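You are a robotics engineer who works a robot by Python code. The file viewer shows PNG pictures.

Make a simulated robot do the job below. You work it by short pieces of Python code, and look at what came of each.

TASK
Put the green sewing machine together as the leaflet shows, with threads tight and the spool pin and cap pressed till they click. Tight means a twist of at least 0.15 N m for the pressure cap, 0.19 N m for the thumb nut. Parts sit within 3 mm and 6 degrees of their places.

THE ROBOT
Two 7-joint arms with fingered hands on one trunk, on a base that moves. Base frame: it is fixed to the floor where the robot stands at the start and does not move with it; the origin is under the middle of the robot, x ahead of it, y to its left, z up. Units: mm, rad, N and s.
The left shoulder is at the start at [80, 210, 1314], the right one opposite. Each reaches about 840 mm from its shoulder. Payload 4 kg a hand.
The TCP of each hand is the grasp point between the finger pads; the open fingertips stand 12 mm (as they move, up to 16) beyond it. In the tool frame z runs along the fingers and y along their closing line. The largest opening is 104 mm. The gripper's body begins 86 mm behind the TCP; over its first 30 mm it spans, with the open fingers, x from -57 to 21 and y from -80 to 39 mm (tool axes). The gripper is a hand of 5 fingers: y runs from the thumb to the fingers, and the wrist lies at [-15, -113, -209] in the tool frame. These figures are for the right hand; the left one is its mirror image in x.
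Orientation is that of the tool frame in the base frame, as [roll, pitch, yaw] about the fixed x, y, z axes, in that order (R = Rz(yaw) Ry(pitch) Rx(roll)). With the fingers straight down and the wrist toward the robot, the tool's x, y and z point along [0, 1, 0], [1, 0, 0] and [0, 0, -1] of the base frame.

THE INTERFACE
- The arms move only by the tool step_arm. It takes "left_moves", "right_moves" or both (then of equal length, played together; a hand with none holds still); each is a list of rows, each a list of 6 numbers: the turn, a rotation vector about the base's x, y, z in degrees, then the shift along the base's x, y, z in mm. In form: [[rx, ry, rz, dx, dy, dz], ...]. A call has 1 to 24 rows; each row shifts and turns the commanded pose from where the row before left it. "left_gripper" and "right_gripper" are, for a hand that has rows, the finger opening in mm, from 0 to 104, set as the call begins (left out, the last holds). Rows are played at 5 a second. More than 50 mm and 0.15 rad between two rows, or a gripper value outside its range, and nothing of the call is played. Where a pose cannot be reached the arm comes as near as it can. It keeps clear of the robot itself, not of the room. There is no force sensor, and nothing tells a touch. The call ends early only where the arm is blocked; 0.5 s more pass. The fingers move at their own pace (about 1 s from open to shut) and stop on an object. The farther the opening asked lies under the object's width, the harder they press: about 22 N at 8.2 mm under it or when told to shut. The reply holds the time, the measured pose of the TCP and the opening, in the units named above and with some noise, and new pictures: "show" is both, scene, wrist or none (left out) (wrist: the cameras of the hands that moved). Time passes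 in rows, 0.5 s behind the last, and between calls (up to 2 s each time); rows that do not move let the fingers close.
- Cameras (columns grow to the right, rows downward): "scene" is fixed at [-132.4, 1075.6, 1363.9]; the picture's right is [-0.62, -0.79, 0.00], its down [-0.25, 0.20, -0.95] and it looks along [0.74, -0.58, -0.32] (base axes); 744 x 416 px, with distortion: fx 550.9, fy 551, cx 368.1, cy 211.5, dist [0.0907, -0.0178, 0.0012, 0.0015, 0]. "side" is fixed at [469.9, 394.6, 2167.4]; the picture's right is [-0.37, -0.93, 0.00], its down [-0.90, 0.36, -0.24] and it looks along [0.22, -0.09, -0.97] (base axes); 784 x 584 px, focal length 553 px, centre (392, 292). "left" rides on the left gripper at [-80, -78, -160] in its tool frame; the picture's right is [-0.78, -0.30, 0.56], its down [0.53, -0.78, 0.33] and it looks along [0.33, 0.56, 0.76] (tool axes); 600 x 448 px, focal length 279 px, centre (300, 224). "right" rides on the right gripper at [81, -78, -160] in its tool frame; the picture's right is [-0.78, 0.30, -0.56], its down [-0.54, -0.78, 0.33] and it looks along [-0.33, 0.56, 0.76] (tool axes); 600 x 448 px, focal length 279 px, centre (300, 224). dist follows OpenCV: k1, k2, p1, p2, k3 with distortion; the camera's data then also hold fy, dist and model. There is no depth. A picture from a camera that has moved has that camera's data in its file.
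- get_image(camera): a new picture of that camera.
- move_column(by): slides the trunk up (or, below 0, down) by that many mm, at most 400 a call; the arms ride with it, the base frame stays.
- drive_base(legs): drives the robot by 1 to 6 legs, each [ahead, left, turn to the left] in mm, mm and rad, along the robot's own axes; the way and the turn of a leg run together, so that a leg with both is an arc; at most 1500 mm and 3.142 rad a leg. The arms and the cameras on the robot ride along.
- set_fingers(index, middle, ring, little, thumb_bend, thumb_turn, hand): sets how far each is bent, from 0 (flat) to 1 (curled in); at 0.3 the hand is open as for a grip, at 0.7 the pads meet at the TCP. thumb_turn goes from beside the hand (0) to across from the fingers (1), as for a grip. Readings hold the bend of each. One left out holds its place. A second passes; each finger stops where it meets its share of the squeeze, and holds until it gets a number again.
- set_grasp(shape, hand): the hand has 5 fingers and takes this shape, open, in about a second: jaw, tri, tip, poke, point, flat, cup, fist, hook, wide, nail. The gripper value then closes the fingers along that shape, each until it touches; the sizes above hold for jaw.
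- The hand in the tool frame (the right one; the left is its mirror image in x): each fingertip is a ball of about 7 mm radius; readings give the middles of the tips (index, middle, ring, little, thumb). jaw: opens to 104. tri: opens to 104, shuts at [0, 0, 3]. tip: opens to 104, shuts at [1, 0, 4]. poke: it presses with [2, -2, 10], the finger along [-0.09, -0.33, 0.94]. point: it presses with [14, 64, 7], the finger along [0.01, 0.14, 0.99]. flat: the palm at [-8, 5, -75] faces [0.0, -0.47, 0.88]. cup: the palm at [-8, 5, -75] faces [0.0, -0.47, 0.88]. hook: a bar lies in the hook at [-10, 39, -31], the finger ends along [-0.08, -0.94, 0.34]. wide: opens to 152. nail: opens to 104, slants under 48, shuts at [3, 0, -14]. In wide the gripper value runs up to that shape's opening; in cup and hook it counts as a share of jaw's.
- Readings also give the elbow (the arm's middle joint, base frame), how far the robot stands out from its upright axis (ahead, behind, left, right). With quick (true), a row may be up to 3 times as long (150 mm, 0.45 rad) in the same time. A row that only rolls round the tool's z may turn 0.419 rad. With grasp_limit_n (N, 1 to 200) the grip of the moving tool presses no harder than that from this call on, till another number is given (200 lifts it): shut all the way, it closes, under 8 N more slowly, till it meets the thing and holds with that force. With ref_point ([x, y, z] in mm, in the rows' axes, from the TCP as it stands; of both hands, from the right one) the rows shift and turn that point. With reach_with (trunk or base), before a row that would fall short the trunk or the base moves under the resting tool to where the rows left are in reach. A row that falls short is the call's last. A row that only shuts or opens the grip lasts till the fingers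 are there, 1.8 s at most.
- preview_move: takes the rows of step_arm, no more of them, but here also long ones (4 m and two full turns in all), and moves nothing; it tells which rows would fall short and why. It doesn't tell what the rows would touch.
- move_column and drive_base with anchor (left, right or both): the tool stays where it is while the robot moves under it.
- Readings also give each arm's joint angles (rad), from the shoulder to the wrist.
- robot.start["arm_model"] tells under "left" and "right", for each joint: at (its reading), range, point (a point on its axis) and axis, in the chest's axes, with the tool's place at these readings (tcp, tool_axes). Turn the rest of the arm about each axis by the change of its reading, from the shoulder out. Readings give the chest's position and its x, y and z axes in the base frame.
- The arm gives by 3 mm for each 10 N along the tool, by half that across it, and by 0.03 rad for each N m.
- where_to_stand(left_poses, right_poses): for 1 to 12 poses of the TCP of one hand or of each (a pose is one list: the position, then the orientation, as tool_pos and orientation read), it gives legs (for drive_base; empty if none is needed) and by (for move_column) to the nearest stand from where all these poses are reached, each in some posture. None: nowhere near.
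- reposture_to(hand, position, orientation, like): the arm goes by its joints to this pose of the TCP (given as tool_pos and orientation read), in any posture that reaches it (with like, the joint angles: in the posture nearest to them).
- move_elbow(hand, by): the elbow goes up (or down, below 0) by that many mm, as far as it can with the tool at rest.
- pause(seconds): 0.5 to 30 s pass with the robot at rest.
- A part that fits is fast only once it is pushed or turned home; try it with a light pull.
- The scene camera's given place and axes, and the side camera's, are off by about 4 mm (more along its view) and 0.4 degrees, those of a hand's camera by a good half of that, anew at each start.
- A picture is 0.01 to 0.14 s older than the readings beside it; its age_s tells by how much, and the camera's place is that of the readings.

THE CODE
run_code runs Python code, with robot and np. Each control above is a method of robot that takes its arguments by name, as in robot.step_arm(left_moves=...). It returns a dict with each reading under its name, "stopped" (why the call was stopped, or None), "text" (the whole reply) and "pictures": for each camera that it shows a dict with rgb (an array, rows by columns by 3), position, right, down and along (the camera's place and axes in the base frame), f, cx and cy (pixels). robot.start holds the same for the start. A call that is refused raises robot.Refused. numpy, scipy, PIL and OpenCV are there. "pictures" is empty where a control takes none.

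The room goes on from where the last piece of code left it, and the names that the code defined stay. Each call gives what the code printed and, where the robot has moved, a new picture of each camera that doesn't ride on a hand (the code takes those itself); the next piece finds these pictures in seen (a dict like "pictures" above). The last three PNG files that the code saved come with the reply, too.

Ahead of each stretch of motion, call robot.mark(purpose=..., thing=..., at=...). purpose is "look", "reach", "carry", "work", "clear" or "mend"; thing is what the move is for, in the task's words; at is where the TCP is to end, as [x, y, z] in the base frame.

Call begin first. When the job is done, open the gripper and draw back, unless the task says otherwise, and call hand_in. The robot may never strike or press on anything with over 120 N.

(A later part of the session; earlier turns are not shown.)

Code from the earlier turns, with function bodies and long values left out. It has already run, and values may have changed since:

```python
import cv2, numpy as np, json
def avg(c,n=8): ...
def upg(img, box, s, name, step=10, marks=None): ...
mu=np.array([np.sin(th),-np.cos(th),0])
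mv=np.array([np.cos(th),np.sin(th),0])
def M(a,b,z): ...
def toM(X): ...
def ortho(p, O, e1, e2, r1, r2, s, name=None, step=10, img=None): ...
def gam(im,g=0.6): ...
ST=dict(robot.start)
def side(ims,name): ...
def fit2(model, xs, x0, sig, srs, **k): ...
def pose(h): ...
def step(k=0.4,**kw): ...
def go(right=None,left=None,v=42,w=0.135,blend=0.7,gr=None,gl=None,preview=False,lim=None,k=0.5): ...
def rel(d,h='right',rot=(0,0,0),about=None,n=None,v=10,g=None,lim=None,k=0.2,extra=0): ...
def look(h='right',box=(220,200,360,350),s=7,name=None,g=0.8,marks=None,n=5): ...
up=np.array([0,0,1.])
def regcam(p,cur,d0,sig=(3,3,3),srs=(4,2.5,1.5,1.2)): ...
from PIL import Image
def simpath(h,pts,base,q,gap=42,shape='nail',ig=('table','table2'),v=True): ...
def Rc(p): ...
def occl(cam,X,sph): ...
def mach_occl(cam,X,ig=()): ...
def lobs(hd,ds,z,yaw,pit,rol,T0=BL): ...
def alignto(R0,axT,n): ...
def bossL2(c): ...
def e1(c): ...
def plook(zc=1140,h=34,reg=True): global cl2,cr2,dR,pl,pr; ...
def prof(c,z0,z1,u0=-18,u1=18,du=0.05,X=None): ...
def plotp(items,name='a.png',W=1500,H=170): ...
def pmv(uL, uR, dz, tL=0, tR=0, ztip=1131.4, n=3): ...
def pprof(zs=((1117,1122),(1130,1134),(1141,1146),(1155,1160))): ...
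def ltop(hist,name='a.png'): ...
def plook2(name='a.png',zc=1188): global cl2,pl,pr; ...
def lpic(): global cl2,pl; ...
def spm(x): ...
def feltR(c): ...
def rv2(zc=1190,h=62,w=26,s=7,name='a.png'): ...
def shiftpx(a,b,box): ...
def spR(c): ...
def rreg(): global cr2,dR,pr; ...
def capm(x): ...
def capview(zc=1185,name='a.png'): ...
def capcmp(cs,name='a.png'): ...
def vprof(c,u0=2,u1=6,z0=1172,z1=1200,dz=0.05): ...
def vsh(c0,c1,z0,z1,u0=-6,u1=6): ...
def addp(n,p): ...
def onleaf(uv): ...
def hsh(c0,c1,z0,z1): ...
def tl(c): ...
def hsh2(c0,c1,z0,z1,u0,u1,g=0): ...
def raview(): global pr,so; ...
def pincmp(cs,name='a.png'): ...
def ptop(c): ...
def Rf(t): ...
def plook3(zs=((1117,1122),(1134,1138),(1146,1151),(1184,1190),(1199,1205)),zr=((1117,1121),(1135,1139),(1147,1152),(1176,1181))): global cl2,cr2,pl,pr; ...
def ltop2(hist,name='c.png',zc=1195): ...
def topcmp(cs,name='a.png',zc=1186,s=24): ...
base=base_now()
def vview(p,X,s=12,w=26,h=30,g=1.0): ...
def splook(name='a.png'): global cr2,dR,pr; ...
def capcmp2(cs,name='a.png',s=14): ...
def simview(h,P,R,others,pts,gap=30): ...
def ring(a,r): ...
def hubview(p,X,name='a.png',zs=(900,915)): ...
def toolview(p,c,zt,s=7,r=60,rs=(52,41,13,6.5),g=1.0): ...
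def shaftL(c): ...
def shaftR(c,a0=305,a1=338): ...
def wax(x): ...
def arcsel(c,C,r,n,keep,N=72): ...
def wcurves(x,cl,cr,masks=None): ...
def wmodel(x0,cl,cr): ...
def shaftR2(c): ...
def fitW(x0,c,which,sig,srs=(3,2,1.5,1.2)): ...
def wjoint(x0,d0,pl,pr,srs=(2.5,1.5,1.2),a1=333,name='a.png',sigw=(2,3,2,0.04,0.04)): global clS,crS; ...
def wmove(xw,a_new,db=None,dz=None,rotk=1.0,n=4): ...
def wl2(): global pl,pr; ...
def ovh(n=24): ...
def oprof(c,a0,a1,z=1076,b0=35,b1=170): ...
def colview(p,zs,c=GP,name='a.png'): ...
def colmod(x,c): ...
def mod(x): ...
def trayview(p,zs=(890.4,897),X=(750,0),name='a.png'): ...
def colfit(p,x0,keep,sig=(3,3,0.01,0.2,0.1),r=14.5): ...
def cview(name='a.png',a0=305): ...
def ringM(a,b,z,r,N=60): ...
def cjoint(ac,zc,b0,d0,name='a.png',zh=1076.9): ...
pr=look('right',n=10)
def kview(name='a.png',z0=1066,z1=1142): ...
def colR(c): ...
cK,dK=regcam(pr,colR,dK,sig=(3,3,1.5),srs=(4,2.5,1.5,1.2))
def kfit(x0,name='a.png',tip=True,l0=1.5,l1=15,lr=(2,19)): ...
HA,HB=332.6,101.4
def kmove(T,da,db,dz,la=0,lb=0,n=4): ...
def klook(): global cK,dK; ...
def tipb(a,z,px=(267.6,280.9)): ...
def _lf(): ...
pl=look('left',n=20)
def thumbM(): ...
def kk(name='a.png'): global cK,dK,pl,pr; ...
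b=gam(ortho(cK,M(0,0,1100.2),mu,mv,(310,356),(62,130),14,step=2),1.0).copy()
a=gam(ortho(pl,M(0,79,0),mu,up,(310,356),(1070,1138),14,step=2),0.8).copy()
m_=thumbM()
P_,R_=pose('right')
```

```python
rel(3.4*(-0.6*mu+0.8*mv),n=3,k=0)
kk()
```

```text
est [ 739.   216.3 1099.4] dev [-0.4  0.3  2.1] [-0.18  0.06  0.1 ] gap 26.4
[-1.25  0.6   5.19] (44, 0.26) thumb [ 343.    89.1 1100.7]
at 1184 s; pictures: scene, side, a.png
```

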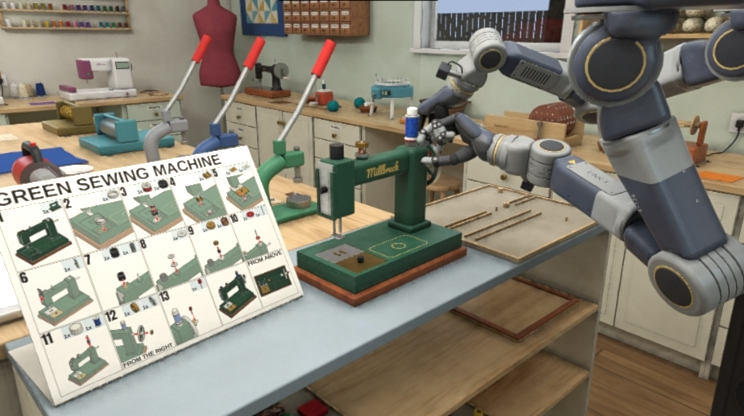

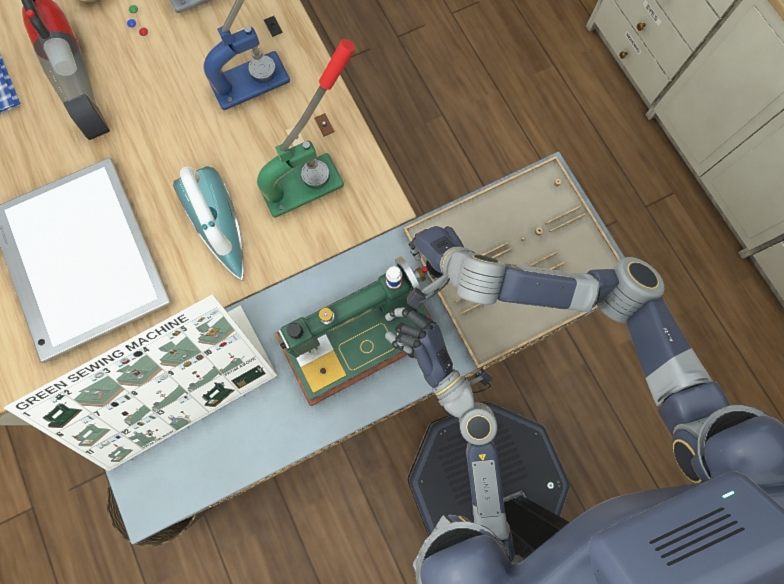

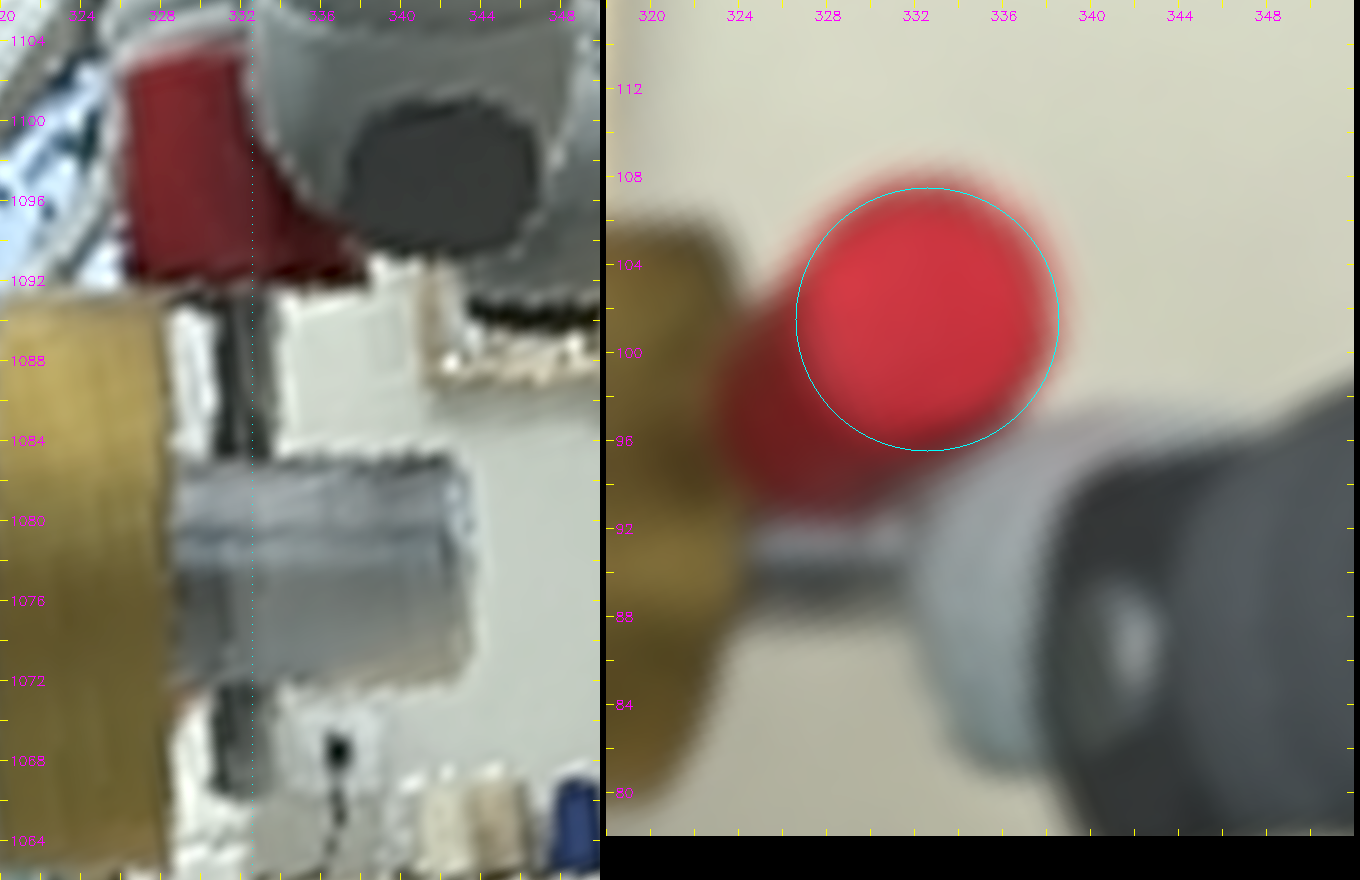

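```python
P_,R_=pose('right')
robot.mark(purpose='clear',thing='cotter pin',at=[float(x) for x in (P_+8*mu-6*mv+22*up).round(1)])
rows=[[0,0,0,*map(float,d)] for d in (1.5*mu-2*mv,2*mu-2.5*mv+2*up,2.5*mu-1.5*mv+9*up,2*mu+11*up)]
r=step(k=0,right_moves=rows); print(step.dev.round(1))
kk()
```

```text
[ 0.6 -0.1  0.7]
[-1.49  0.36  5.39] (50, 0.29) thumb [ 351.2   82.8 1122.9]
at 1185 s; pictures: scene, side, a.png
```

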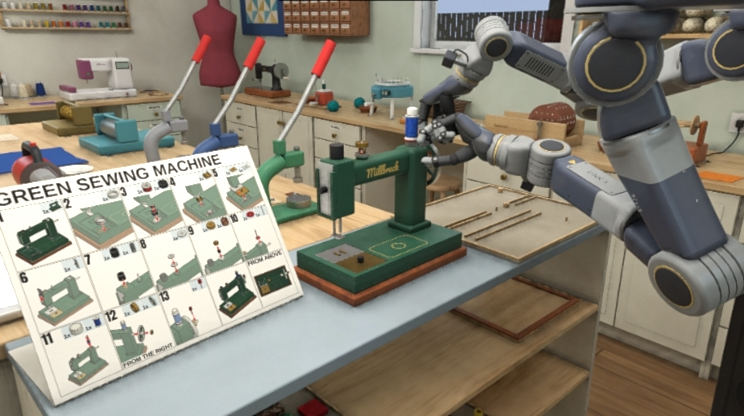

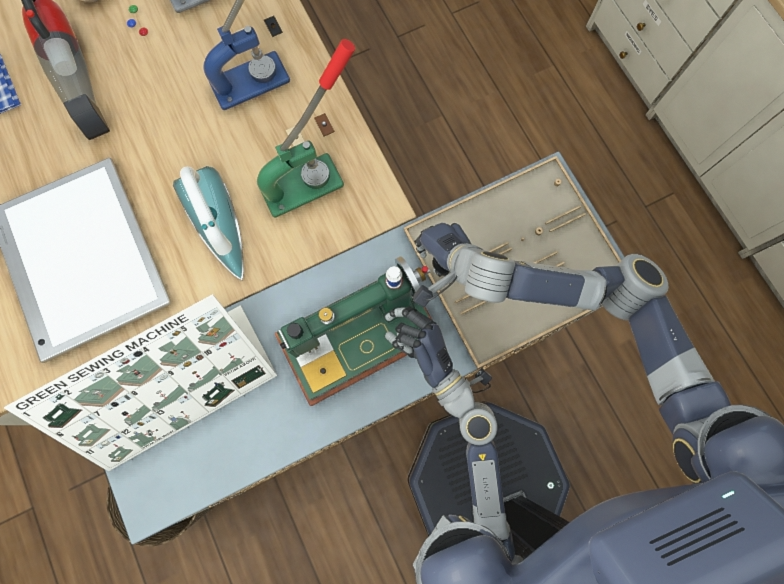

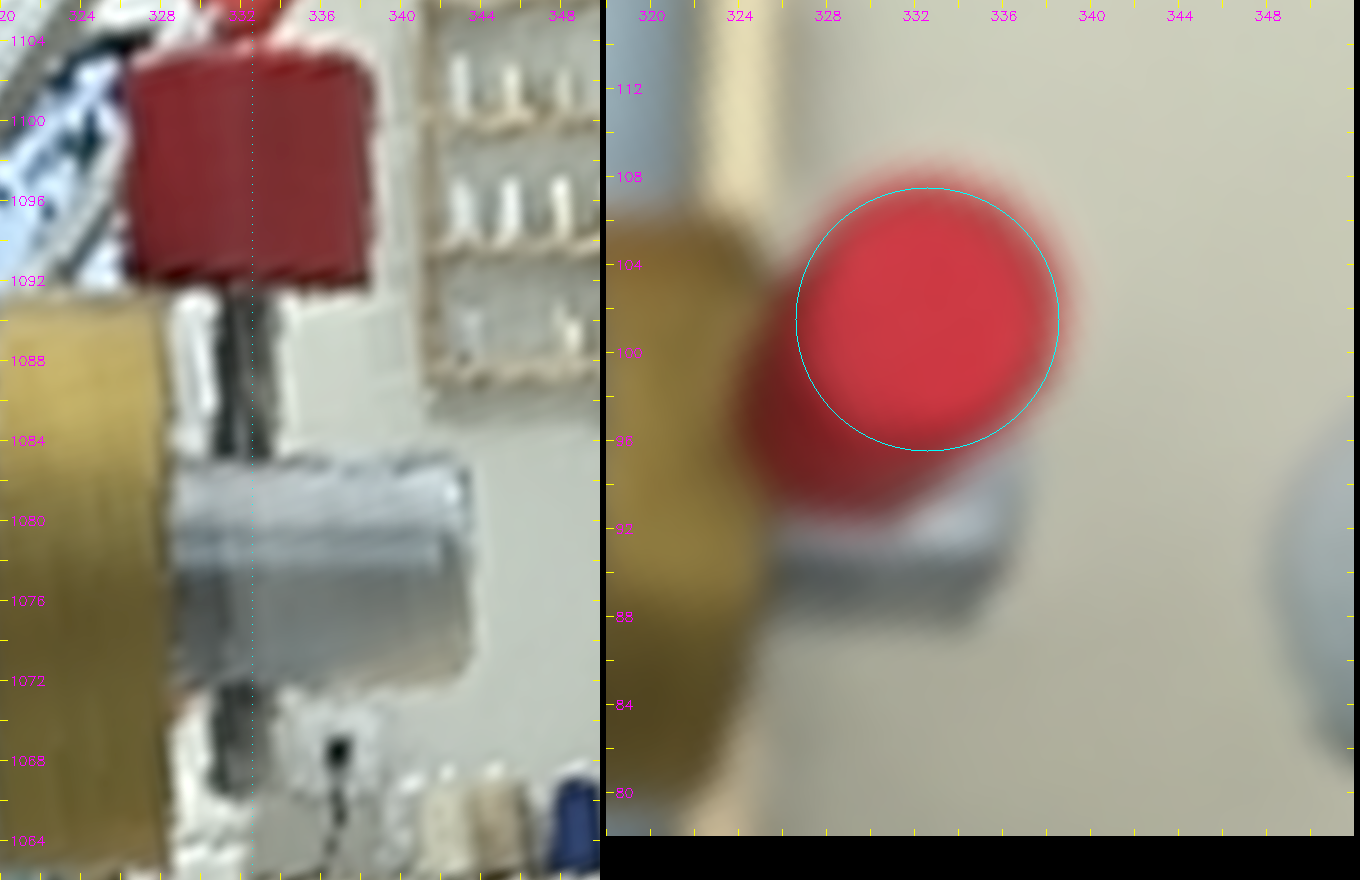

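```python
a=gam(ortho(pl,M(0,101.6,0),mu,up,(230,360),(1010,1205),5,step=10),0.8)
scn=avg('scene',8); sdn=avg('side',8)
side([a,gam(pr['rgb'],0.9)],'a.png')
side([upg(scn['rgb'],(285,90,485,310),4,None),upg(sdn['rgb'],(265,235,455,415),5,None)],'b.png')
```

```text
at 1185 s; pictures: a.png, b.png
```

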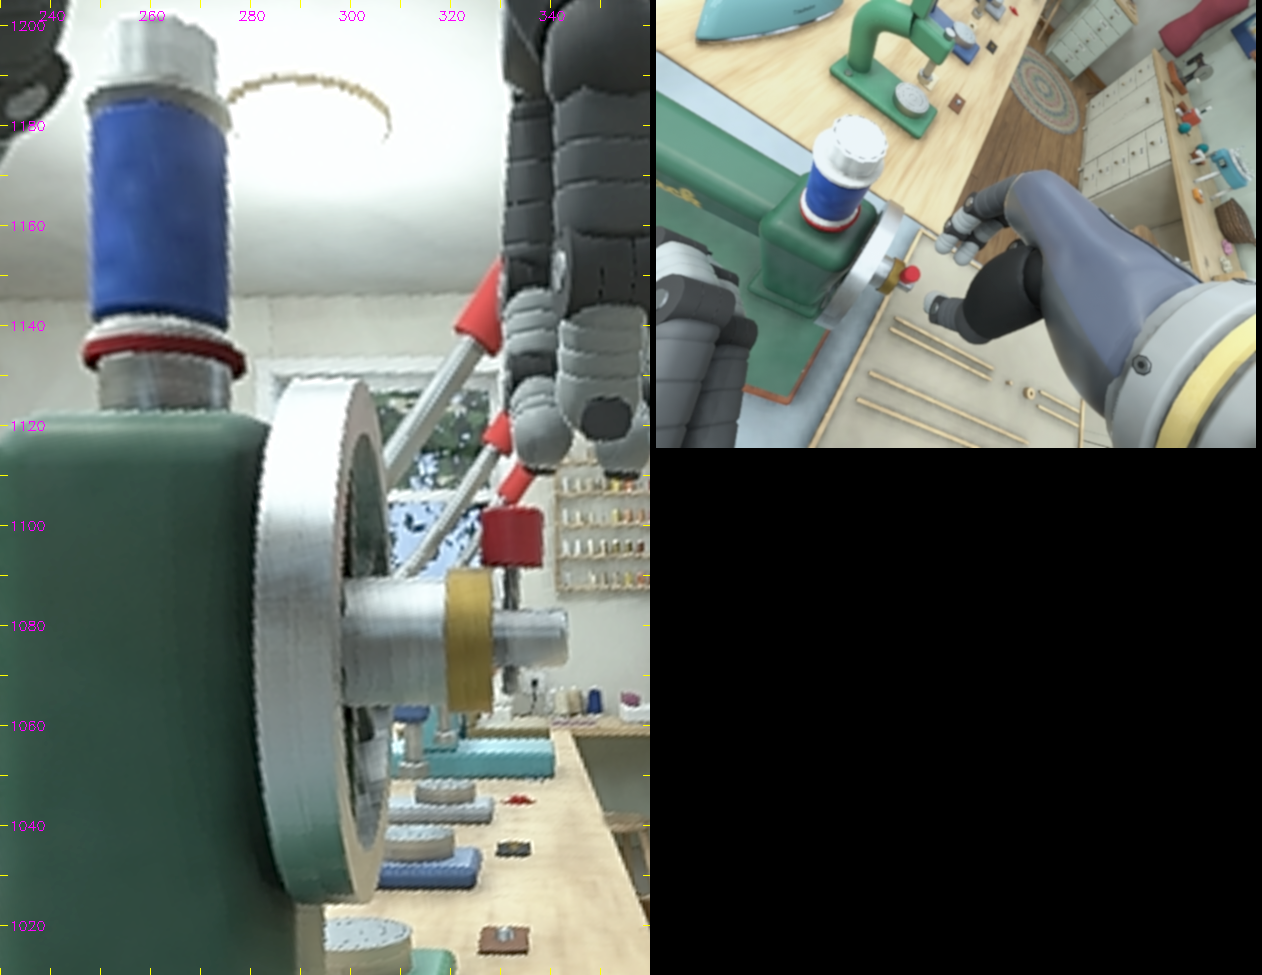

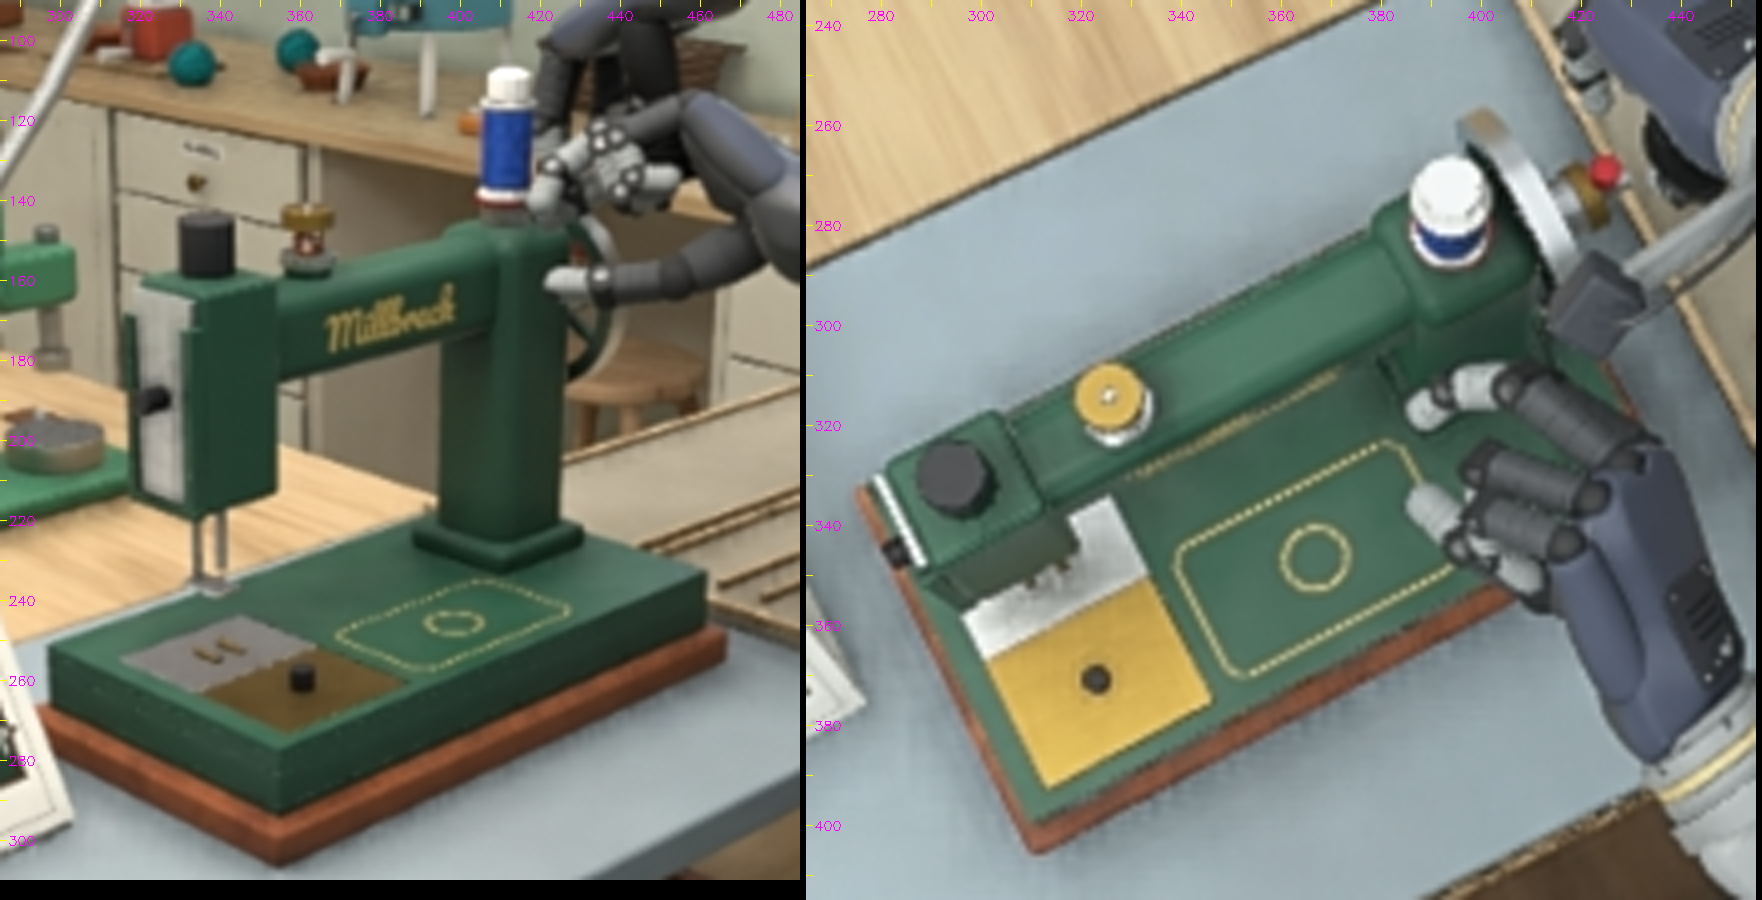

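```python
Pr,Rr=pose('right'); Pl,Rl=pose('left'); print(Pr.round(),Pl.round(),toM(Pl).round(), base if not callable(base) else base())
wr=[(Pr+25*mu+25*up,Rr),(Pr+130*mu-90*mv+70*up,Rr)]
wl_=[(Pl-30*mv+5*up,Rl),(Pl-130*mv-40*mu+30*up,Rl)]
pts=go(right=wr,left=wl_,v=30,preview=True)
bs=base() if callable(base) else base
for h in ('right','left'):
    simpath(h,pts[h],bs,np.array(ST[h+'_joint angles']),gap=70,shape='tri')
```

```text
[ 734.  208. 1121.] [ 641.  329. 1127.] [ 220.   27. 1127.] (175.5, 166.5, 0.002, 1312.4)
8 every row is in reach
left 
arm (100.7, 'j7', 'spool', 0) hand (39.6, 'thumb', 'collarM', 0) ikerr 0.0 margin 0.15 q [ 0.5   1.24 -0.93  1.91  0.84 -1.86  0.85] elb [ 495. -192. 1206.]
arm (148.0, 'j7', 'wheelM', 0) hand (37.8, 'index', 'spool', 0) ikerr 0.0 margin 0.18 q [-0.04 -0.92 -0.64  2.39 -2.24 -0.75  0.96] elb [   9.  398. 1142.]
at 1185 s; pictures: scene, side
```

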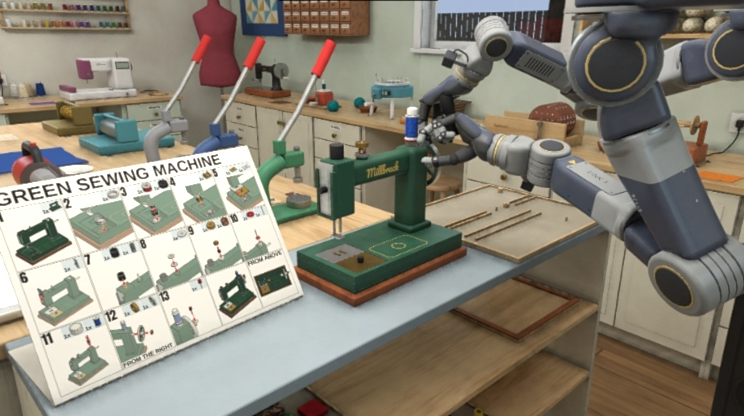

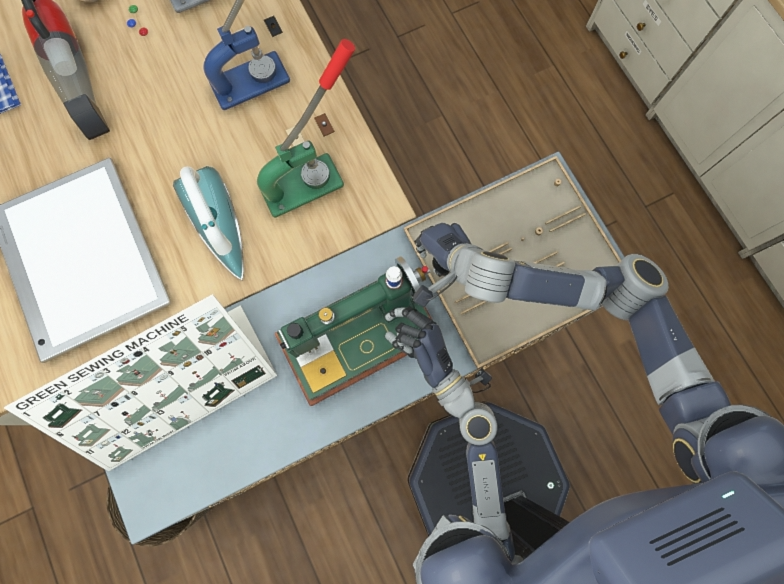

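```python
wl_=[(Pl-30*mv+5*up,Rl),(Pl-115*mv-40*mu+30*up,Rl)]
robot.mark(purpose='clear',thing='green sewing machine',at=[float(x) for x in wr[-1][0].round(1)])
r=go(right=wr,left=wl_,v=28,gr=80,gl=80,lim=200)
print(r['stopped'])
pl=look('left',n=14); pr=look('right',n=10)
side([gam(pl['rgb'],0.9),gam(pr['rgb'],0.9)],'a.png')
Image.fromarray(gam(ortho(pl,M(0,101.6,0),mu,up,(235,360),(1015,1205),5,step=10),0.8)).save('b.png')
```

```text
right n 8 at [ 659.5   68.4 1193.1] err [-0.4  0.4  1.6] [ 0.02 -0.11  0.04] gap 79.3 q [ 0.55  1.33 -1.01  1.91  0.92 -1.8   0.92] elb [ 494. -210. 1231.]
left n 8 at [ 522.4  355.6 1154.5] err [ 0.7  0.4 -2.1] [ 0.17  0.06 -0.04] gap 81.4 q [ 0.02 -0.87 -0.63  2.38 -2.19 -0.69  0.93] elb [  16.  385. 1134.]
None
at 1188 s; pictures: scene, side, a.png, b.png
```

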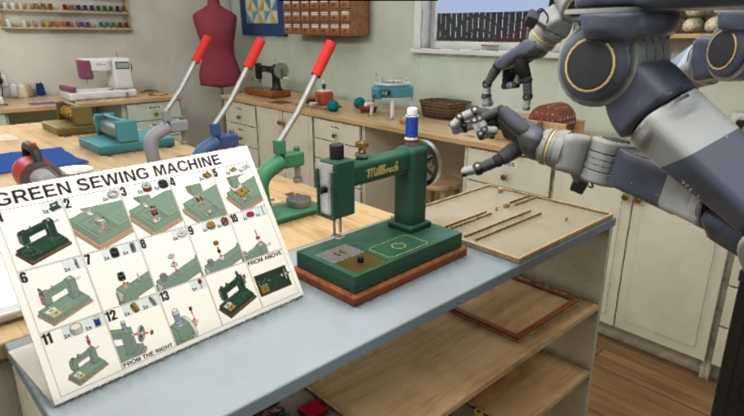

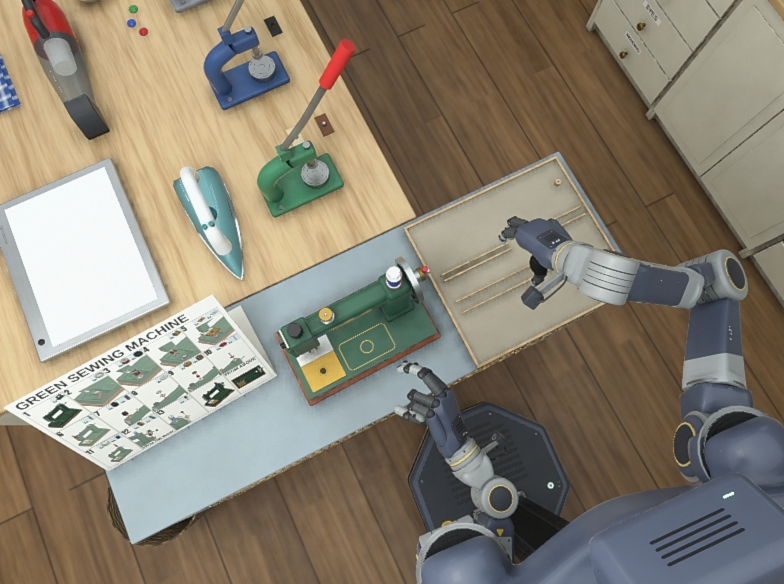

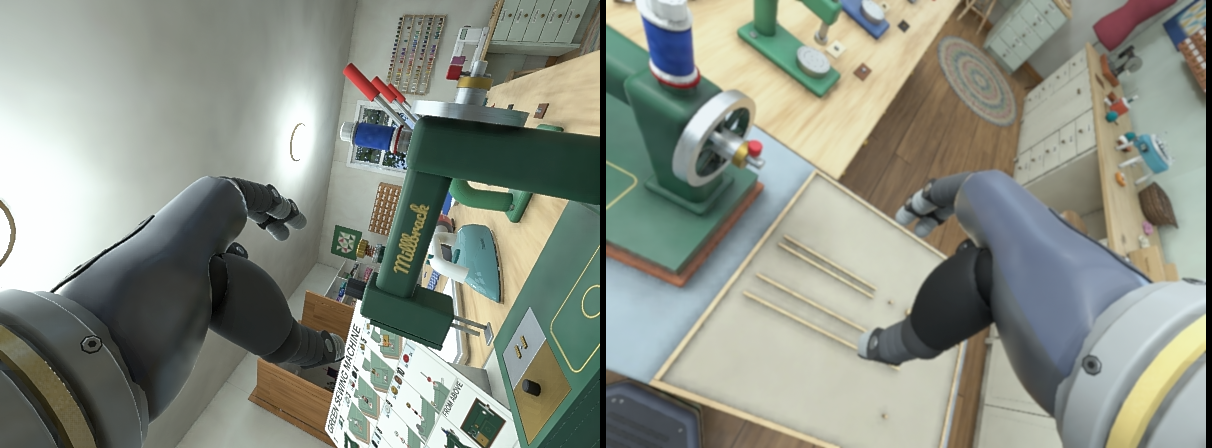

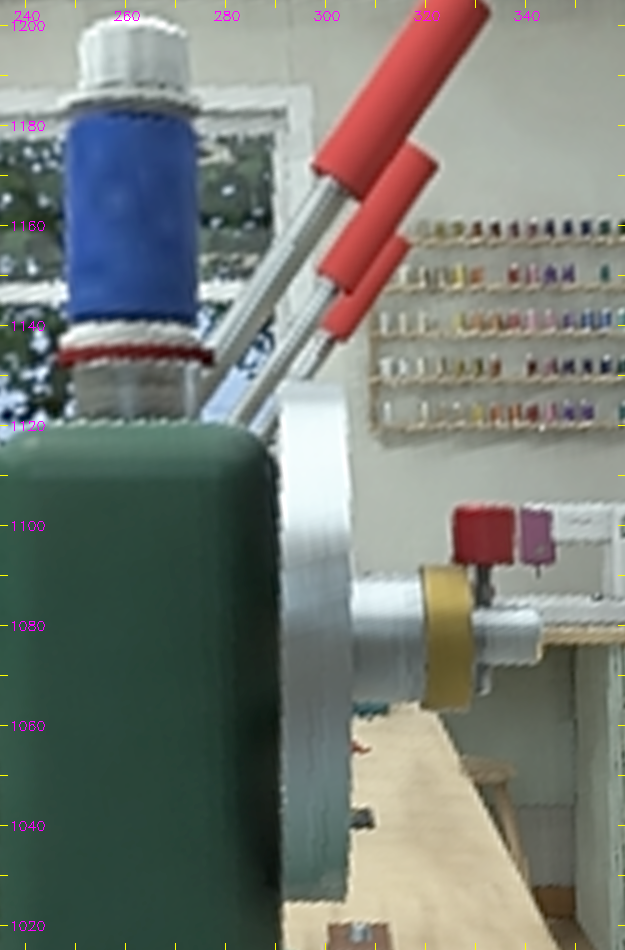

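```python
s0=np.array(Image.open('pics/000_side.png').convert('RGB')); c0=np.array(Image.open('pics/000_scene.png').convert('RGB'))
side([s0,np.ascontiguousarray(seen['side']['rgb'])],'a.png')
side([c0,np.ascontiguousarray(seen['scene']['rgb'])],'b.png')
```

```text
at 1188 s; pictures: a.png, b.png
```

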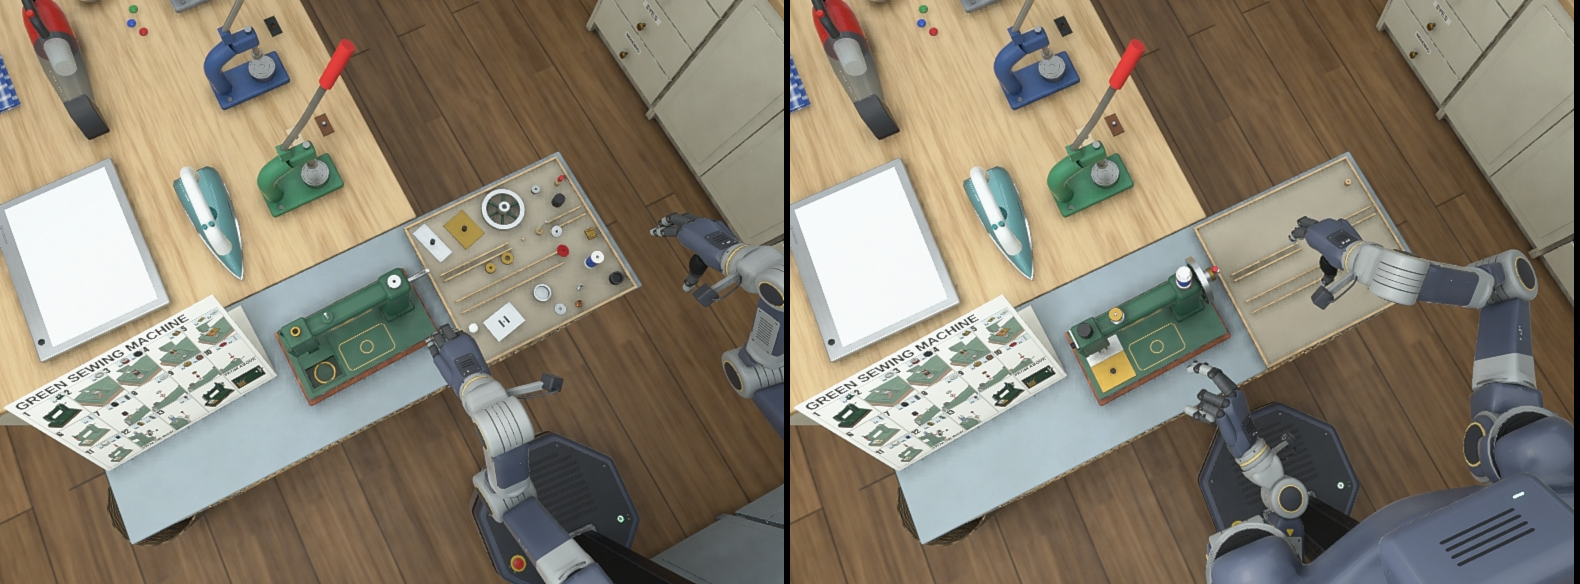

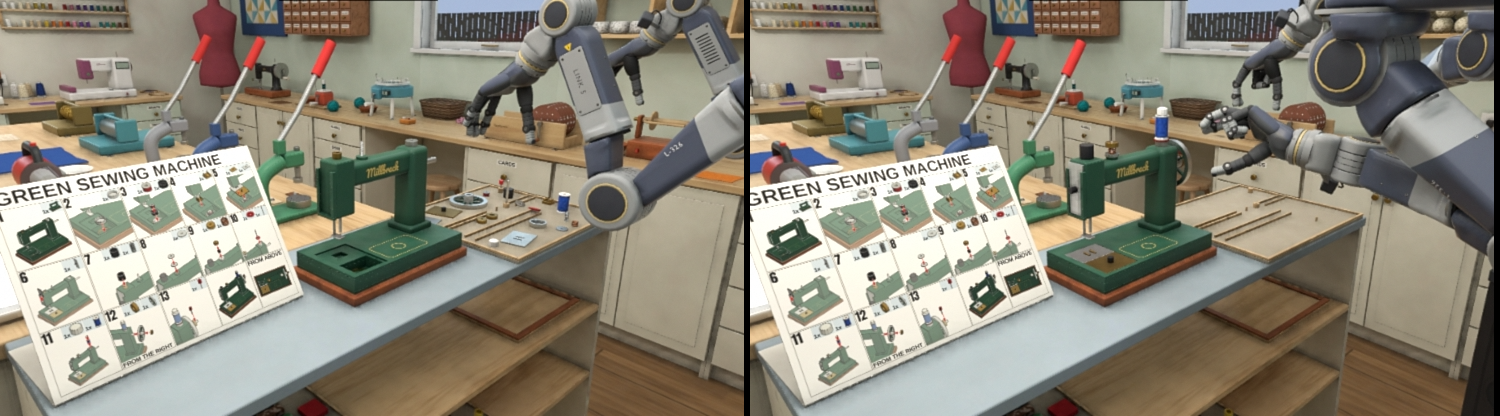

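Request:
hand_in()

```text
Handed in.
```

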